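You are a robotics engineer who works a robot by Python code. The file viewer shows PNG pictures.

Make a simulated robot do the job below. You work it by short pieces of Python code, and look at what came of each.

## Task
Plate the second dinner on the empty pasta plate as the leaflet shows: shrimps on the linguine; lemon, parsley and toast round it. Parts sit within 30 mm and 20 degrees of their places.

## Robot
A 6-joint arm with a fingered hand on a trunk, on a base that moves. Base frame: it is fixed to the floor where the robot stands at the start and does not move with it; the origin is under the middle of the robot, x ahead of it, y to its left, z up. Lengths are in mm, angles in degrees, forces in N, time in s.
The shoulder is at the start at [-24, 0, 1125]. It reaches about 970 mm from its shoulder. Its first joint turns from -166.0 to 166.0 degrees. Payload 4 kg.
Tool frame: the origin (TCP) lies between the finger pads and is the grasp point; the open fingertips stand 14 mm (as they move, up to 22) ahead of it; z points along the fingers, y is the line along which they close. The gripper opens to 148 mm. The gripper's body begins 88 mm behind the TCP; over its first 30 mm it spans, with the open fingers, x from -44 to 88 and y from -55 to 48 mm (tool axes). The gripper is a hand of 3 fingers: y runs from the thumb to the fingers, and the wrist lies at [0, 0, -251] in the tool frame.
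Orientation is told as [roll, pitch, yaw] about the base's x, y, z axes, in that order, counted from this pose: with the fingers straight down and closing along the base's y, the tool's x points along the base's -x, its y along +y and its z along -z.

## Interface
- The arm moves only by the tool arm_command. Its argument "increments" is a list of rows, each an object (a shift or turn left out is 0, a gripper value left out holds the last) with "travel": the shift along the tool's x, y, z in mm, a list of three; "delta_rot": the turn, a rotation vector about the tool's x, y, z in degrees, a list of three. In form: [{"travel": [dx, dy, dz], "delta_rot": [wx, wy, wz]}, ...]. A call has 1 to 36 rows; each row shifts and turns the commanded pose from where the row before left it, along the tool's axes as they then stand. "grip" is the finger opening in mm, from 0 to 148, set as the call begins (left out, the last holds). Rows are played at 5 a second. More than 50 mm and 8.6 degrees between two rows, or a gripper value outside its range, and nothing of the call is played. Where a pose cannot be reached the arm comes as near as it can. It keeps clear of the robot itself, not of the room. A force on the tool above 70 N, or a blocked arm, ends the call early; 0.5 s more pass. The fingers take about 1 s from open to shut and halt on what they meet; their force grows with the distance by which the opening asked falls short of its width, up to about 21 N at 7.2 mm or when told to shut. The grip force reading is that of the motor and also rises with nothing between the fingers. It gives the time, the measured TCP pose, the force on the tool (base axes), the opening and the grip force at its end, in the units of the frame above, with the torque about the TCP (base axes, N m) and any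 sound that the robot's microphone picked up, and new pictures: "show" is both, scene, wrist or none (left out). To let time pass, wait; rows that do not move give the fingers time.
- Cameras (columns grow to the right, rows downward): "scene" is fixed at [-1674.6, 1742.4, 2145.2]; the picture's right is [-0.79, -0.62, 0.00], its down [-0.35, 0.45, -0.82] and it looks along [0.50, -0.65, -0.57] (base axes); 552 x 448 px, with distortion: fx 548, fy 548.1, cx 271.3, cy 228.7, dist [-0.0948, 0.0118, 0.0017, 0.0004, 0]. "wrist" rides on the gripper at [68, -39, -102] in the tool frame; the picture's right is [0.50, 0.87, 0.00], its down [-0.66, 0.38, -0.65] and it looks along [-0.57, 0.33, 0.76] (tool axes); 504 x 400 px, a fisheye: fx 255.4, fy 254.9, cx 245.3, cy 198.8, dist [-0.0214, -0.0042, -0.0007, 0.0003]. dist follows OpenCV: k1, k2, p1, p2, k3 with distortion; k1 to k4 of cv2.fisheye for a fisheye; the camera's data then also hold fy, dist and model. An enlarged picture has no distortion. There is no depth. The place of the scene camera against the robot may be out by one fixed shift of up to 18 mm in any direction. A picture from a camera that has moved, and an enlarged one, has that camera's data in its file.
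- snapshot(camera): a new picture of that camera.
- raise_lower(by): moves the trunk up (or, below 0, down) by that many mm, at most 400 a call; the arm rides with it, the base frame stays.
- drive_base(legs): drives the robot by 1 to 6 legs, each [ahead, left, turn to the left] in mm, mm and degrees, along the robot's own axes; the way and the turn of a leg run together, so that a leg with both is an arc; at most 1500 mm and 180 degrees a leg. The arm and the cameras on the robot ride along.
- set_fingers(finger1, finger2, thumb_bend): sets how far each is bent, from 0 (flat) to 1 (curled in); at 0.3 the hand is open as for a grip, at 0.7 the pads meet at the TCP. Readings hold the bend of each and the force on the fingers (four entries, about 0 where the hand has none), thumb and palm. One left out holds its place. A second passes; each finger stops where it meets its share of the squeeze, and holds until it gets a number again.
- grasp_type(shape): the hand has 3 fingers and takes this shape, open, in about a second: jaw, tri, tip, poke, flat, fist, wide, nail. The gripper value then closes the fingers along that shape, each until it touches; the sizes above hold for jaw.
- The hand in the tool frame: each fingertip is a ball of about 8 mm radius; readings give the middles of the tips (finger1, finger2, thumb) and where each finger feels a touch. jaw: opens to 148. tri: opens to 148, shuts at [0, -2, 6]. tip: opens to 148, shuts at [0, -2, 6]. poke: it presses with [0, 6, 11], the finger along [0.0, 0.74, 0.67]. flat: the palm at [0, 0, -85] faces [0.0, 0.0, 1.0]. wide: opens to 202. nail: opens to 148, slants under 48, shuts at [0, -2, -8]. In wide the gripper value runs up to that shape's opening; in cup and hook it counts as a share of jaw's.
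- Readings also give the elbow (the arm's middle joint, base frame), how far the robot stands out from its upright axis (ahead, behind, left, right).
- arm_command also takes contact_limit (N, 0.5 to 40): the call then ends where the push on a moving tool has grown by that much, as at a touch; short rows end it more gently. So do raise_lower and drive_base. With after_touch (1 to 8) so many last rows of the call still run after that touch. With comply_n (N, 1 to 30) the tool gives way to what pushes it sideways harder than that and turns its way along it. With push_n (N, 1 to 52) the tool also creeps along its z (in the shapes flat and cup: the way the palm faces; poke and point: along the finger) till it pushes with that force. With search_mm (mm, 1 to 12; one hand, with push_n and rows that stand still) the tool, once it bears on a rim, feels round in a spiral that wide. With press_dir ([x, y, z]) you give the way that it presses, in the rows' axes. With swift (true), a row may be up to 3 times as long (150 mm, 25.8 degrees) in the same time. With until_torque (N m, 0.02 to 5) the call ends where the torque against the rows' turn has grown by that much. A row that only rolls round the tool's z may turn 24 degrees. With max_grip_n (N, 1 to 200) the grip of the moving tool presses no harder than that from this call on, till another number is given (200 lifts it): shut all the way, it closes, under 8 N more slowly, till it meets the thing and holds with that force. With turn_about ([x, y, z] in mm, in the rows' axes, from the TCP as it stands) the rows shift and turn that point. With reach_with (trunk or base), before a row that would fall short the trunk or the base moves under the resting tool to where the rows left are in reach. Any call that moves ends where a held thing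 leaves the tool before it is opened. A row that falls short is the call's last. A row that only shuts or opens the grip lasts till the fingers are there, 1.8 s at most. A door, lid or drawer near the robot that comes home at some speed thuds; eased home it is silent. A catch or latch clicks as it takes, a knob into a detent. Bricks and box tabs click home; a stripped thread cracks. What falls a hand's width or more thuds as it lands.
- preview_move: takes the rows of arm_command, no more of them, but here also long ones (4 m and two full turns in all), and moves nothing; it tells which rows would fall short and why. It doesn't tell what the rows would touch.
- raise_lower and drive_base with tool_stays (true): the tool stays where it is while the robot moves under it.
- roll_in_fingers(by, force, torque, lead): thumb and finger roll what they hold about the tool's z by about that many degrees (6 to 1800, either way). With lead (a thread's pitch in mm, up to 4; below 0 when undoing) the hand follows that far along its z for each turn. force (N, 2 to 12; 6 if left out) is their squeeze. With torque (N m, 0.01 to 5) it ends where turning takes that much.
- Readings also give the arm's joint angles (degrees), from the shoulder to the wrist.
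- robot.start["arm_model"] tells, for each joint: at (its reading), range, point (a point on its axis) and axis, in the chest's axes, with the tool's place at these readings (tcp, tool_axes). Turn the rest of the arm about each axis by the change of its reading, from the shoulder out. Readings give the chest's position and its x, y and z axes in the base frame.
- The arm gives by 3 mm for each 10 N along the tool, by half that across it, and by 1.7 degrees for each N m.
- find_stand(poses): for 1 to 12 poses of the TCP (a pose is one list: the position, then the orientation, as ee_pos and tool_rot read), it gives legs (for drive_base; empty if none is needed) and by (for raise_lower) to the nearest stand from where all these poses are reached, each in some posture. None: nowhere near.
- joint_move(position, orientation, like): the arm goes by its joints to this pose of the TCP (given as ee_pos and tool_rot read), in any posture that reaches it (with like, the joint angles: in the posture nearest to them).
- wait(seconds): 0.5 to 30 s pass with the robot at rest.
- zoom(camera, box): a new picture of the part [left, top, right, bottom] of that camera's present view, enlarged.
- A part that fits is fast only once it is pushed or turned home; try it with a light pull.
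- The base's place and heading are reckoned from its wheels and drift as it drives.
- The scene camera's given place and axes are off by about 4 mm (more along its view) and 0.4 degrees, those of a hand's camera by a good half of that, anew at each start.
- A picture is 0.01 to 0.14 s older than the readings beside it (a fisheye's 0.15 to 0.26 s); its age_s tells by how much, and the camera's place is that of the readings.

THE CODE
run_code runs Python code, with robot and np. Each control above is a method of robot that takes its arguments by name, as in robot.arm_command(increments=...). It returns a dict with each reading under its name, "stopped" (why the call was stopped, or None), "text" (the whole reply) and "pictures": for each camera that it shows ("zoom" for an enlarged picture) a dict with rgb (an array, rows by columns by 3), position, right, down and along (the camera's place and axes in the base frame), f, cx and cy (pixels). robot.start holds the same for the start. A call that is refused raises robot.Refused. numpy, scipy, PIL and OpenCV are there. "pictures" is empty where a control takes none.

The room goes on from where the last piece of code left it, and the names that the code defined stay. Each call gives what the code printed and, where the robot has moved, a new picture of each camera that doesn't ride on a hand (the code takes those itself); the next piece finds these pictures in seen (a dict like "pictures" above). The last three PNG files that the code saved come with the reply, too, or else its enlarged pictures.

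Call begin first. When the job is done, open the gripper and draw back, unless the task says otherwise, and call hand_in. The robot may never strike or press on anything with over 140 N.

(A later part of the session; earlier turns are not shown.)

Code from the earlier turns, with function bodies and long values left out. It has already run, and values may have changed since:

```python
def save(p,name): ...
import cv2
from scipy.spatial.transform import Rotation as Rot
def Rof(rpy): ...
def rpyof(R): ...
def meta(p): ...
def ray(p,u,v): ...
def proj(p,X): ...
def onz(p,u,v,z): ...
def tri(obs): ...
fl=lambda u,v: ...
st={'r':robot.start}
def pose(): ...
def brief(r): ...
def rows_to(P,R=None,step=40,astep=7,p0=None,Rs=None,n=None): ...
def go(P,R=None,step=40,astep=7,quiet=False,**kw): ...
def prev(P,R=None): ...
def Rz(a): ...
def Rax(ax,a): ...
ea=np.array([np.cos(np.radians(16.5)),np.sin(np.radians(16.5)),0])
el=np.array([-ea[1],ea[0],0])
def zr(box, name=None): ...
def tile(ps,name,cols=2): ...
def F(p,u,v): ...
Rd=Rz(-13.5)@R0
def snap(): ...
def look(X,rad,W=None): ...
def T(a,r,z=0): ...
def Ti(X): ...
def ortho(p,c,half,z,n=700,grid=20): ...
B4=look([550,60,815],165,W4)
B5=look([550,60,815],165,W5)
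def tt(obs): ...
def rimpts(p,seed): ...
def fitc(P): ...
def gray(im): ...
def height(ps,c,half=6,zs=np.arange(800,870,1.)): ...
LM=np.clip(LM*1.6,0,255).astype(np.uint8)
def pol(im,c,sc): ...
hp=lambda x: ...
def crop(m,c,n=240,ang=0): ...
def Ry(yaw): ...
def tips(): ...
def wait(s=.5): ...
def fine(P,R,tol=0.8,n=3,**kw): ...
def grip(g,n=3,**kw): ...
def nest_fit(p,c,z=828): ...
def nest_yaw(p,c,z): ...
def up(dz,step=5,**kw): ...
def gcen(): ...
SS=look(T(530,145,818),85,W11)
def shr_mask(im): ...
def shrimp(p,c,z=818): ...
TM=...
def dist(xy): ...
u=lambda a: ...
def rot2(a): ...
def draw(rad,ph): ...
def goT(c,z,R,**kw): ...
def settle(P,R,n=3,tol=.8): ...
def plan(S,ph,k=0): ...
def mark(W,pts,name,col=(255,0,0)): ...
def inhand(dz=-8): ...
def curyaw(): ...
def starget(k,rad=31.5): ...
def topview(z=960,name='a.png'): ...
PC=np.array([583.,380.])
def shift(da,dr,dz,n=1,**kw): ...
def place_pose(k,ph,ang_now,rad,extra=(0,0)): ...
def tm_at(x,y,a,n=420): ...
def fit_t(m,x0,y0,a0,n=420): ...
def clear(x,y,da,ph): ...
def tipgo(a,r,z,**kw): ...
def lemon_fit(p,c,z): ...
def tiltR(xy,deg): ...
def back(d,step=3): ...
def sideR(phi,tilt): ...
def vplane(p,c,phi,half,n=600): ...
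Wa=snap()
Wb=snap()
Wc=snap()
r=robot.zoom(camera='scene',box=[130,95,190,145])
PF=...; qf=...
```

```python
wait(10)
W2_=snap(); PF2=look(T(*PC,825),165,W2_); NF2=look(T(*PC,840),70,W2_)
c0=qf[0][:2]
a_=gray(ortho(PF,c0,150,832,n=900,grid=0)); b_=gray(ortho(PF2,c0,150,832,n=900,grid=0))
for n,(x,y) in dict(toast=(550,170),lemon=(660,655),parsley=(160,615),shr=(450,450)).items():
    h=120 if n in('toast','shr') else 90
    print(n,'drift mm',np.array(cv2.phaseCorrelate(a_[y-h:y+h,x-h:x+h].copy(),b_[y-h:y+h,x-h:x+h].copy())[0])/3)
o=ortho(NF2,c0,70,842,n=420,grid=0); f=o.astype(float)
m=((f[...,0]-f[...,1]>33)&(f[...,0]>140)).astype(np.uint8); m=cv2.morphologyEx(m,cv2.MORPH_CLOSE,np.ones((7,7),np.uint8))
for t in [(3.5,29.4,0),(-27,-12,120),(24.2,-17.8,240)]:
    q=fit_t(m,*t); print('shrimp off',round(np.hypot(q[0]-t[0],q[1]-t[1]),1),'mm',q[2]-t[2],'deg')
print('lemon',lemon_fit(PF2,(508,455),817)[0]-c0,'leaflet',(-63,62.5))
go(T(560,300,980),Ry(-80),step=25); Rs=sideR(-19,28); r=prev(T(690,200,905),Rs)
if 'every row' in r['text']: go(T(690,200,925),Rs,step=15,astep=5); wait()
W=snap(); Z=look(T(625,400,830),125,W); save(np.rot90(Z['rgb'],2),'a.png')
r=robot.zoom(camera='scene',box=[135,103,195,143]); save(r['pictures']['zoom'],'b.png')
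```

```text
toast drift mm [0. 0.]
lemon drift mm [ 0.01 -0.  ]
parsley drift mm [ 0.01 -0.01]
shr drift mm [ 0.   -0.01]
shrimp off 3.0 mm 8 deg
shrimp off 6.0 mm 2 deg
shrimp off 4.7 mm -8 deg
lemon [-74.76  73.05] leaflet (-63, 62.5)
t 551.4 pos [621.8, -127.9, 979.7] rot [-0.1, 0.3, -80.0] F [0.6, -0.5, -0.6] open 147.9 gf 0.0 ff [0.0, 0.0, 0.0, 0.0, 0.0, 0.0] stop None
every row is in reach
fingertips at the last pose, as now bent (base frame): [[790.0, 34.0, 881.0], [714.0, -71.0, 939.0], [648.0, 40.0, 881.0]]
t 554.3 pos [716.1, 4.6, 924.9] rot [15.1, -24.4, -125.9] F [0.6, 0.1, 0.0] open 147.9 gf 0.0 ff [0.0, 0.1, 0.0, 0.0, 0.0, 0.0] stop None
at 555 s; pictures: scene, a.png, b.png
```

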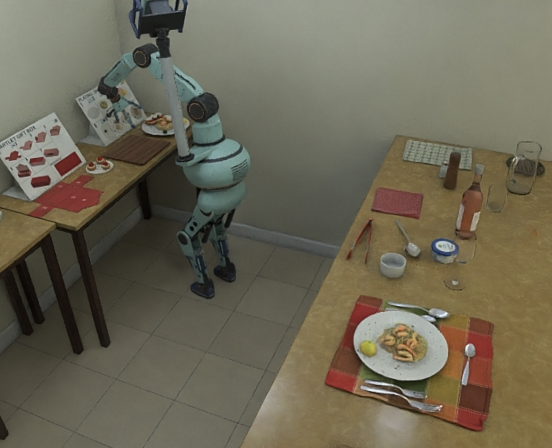

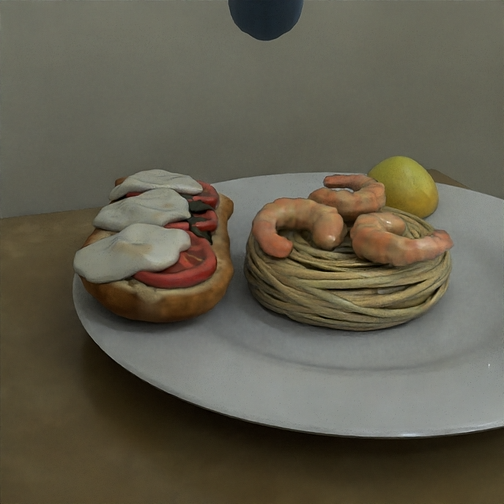

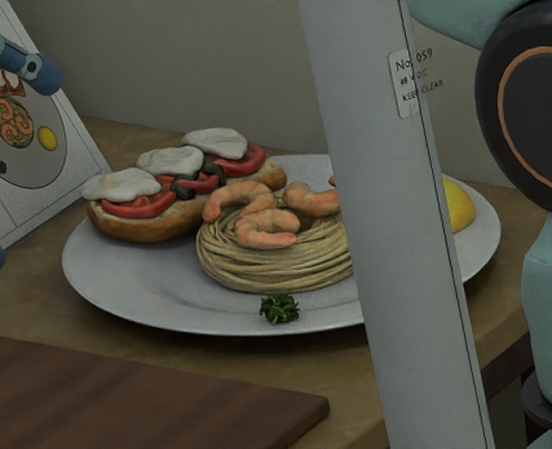

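```python
go(T(620,260,985),Ry(-70),step=20)
Vs=[]
for a,r_ in [(560,380),(640,380),(600,335)]:
    go(T(a,r_,975),Rax(el,30)@Rd,quiet=True); wait(); Vs.append(look(T(*PC,842),68))
tp=np.array([[-12,-10],[-2,-14],[9,-7],[12,4],[6,15],[-10,17.5]],float)  # points along the body in the 'top' pose
def prof_h(ps,x,y,ang,cen,zs):
    pts=tp@rot2(ang).T+[x,y]; hs=[height(ps,cen+q[::-1],6,zs) for q in pts]
    z=np.array([h[0] for h in hs]); A=np.c_[tp,np.ones(len(tp))]; co=np.linalg.lstsq(A,z,rcond=None)[0]
    print(z,[h[1] for h in hs]); return co[:2]
ref=np.mean([prof_h([B4,B5,SS],0,0,-s_[1],np.array(s_[0]),np.arange(812,835,.5)) for s_ in [((502.5,109.6),63),((576.5,163.5),51),((483.5,181.4),294)]],0)
for t in [(3.5,29.4,0),(-27,-12,120),(24.2,-17.8,240)]:
    q=fit_t(m,*t); co=prof_h(Vs,q[0],q[1],q[2],c0,np.arange(832,862,.5)); print('tilt',round(np.degrees(np.arctan(np.linalg.norm(co-ref))),1))
go(T(560,300,1060),Rd,step=25); go([450,-150,1120],Ry(0),step=30); wait(1); brief(st['r'])
W=snap(); r=robot.zoom(camera='scene',box=[0,60,200,220]); tile([W,r['pictures']['zoom']['rgb']],'a.png')
```

```text
t 557.1 pos [669.6, -73.3, 986.9] rot [0.2, 0.2, -69.6] F [-0.1, -0.1, 0.7] open 147.9 gf 0.0 ff [0.0, 0.0, 0.0, 0.1, 0.0, 0.1] stop None
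[820.  827.  828.5 825.5 823.  823.5] [0.92, 0.84, 0.8, 0.93, 0.88, 0.92]
[826.  827.5 827.5 825.5 831.5 824.5] [0.87, 0.85, 0.88, 0.93, 0.94, 0.91]
[813.  828.5 829.5 825.5 824.5 823. ] [0.75, 0.89, 0.85, 0.9, 0.96, 0.89]
[842.  848.5 861.5 859.5 845.  842. ] [0.78, 0.58, 0.47, 0.67, 0.71, 0.68]
tilt 28.5
[848.5 849.  851.  846.  849.  845. ] [0.5, 0.5, 0.76, 0.38, 0.6, 0.84]
tilt 10.2
[849.5 851.5 853.5 850.  843.  849.5] [0.82, 0.66, 0.64, 0.77, 0.83, 0.66]
tilt 14.8
t 564.6 pos [623.7, -127.7, 1058.4] rot [-0.3, -0.1, -13.6] F [1.0, -0.3, 0.2] open 147.9 gf 0.0 ff [0.0, 0.1, 0.0, 0.0, 0.1, 0.0] stop None
t 566.4 pos [448.1, -152.5, 1121.3] rot [0.0, 0.0, 0.1] F [0.1, 0.2, 0.4] open 147.9 gf 0.1 ff [0.1, 0.0, 0.1, 0.0, 0.0, 0.0] stop None
t 567.4 pos [448.3, -152.0, 1121.2] rot [0.0, 0.1, 0.1] F [0.3, -0.2, -0.3] open 147.9 gf 0.1 ff [0.0, 0.0, 0.0, 0.0, 0.0, 0.0] stop None
at 567 s; pictures: scene, a.png
```

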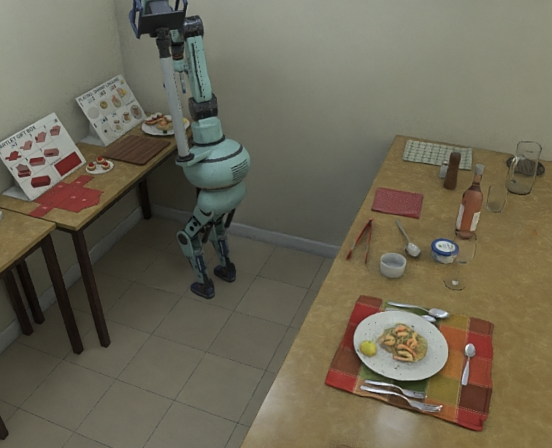

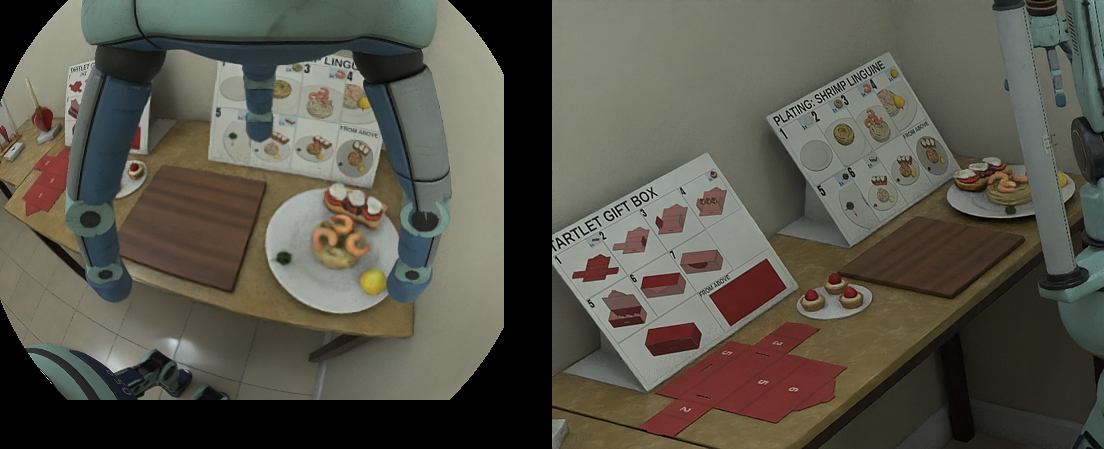

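```python
Zleft=Z
LV=[Zleft]
for phi,tl,c_ in [(90,15,(470,380,915)),(35,22,(500,275,905))]:
    go(T(c_[0],c_[1],990),Ry(phi-103.5),step=25,quiet=True); Rs=sideR(phi,tl); r=prev(T(*c_),Rs)
    if 'every row' in r['text']:
        go(T(*c_),Rs,step=15,astep=5); wait()
    LV.append(look(T(*PC,838),68))
go(T(500,275,990),Ry(-60),step=25,quiet=True)
d_=cv2.distanceTransform(TM,cv2.DIST_L2,5)/3
ys,xs=np.nonzero((d_>4.6)&(d_>=cv2.dilate(d_,np.ones((5,5)))-.3)); ms=np.stack([(xs-120)/3,(120-ys)/3,np.zeros(len(xs))],1)[::6]; mr=d_[ys,xs][::6]
def model(q):  # x,y,z,yaw,tx,ty
    R=Rot.from_rotvec(np.radians([q[4],q[5],0])).as_matrix()@Rz(q[3]); X=ms@R.T
    return (c0[0]+q[1]+X[:,1])[:,None]*ea-(c0[1]+q[0]+X[:,0])[:,None]*el+(q[2]+X[:,2])[:,None]*np.array([0,0,1.])
def render(p,q):
    X=model(q); uv=proj(p,X); dep=(X-p['position'])@p['along']; im=np.zeros(p['rgb'].shape[:2],np.uint8)
    for (x,y),rr in zip(uv,mr*p['f']/dep): cv2.circle(im,(int(x*8),int(y*8)),int(rr*8),1,-1,cv2.LINE_8,3)
    return im
Q=[[*fit_t(m,*t)[:2],841,fit_t(m,*t)[2],0,0] for t in [(3.5,29.4,0),(-27,-12,120),(24.2,-17.8,240)]]
def overlay(Q,ps):
    out=[]
    for p in ps:
        v=np.clip(p['rgb']*1.3,0,255).astype(np.uint8)
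        for q in Q: cv2.drawContours(v,cv2.findContours(render(p,q),cv2.RETR_LIST,cv2.CHAIN_APPROX_NONE)[0],-1,(0,255,0),1)
        out.append(np.rot90(v,2))
    return out
tile(overlay(Q,LV+[Vs[1]]),'a.png')
```

```text
every row is in reach
fingertips at the last pose, as now bent (base frame): [[504.0, -173.0, 899.0], [638.0, -208.0, 931.0], [544.0, -310.0, 899.0]]
t 570.8 pos [561.0, -231.2, 915.3] rot [7.8, -12.9, -14.2] F [-0.2, -0.4, 0.0] open 147.9 gf 0.0 ff [0.1, 0.1, 0.1, 0.1, 0.0, 0.0] stop None
would fall short: row 2 (row 2: the arm can't take that pose from this posture; short by 5.0 mm and 1.0 degrees; another posture of the arm reaches the last pose; with reach_with the robot looks for a place from which the rows are in reach)
fingertips at the last pose, as now bent (base frame): [[574.0, -45.0, 882.0], [620.0, -172.0, 928.0], [486.0, -157.0, 882.0]]
at 574 s; pictures: scene, a.png
```

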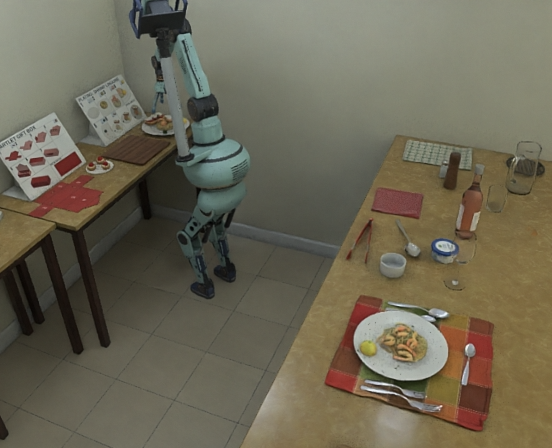

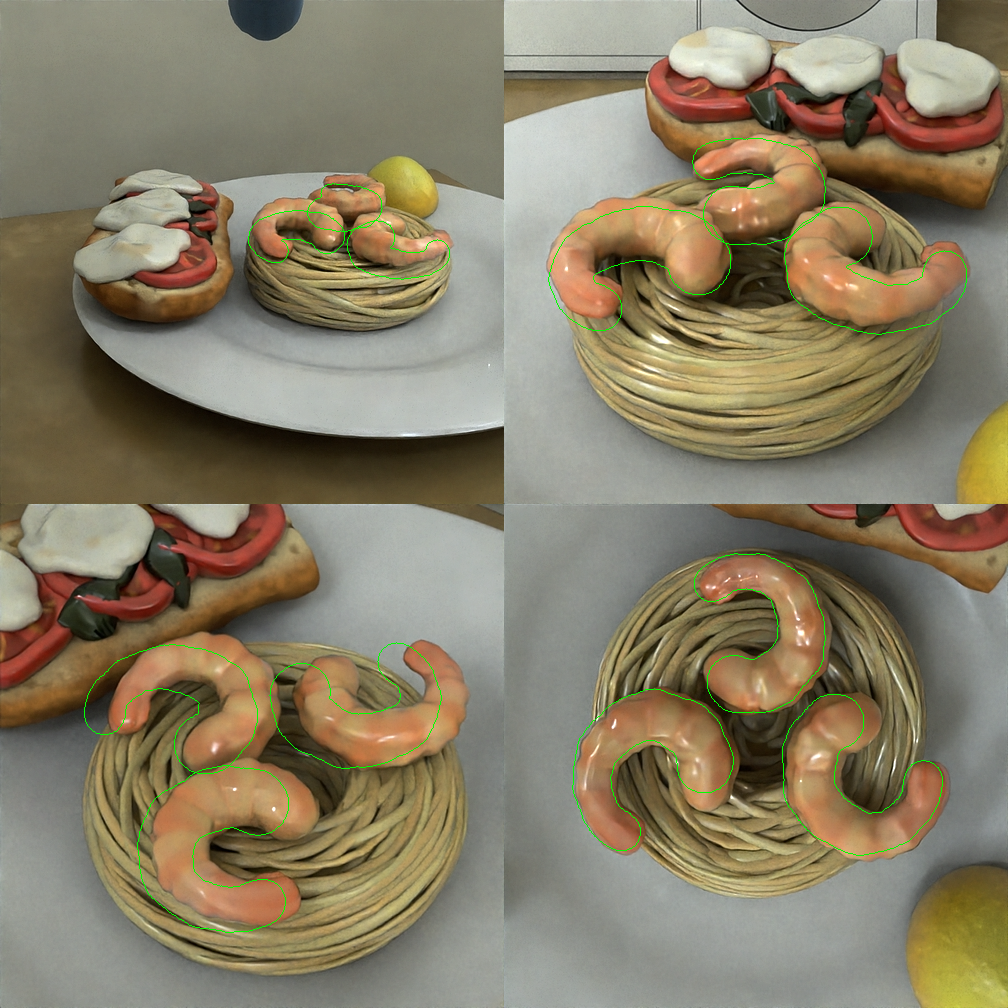

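```python
go([450,-150,1120],Ry(0),step=30); wait(2); brief(st['r'])
W=snap(); Z=look(T(*PC,825),165,W); save(np.rot90(Z['rgb'],2),'a.png')
```

```text
t 576.5 pos [448.5, -148.0, 1120.4] rot [0.0, 0.0, -0.2] F [-0.2, 0.1, 0.1] open 147.9 gf 0.1 ff [0.0, 0.0, 0.1, 0.0, 0.1, 0.1] stop None
t 578.5 pos [448.3, -148.0, 1120.4] rot [0.0, 0.0, -0.3] F [0.3, 0.3, 0.1] open 147.9 gf 0.1 ff [0.0, 0.0, 0.0, 0.1, 0.0, 0.1] stop None
at 578 s; pictures: scene, a.png
```

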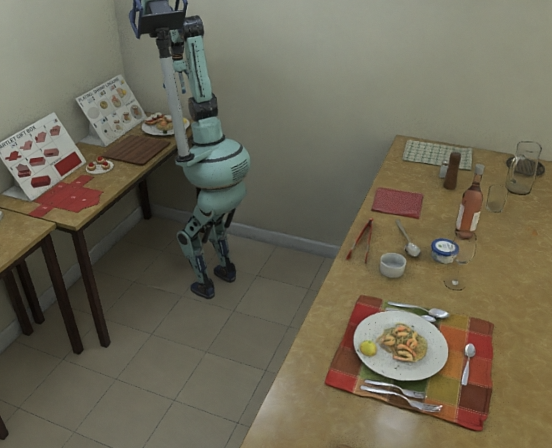

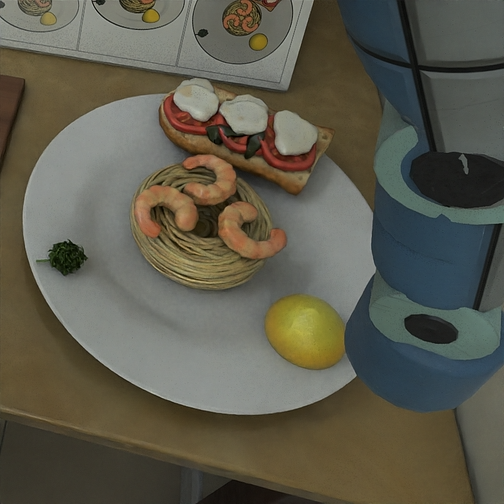

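Request:
hand_in()

```text
Handed in.
```

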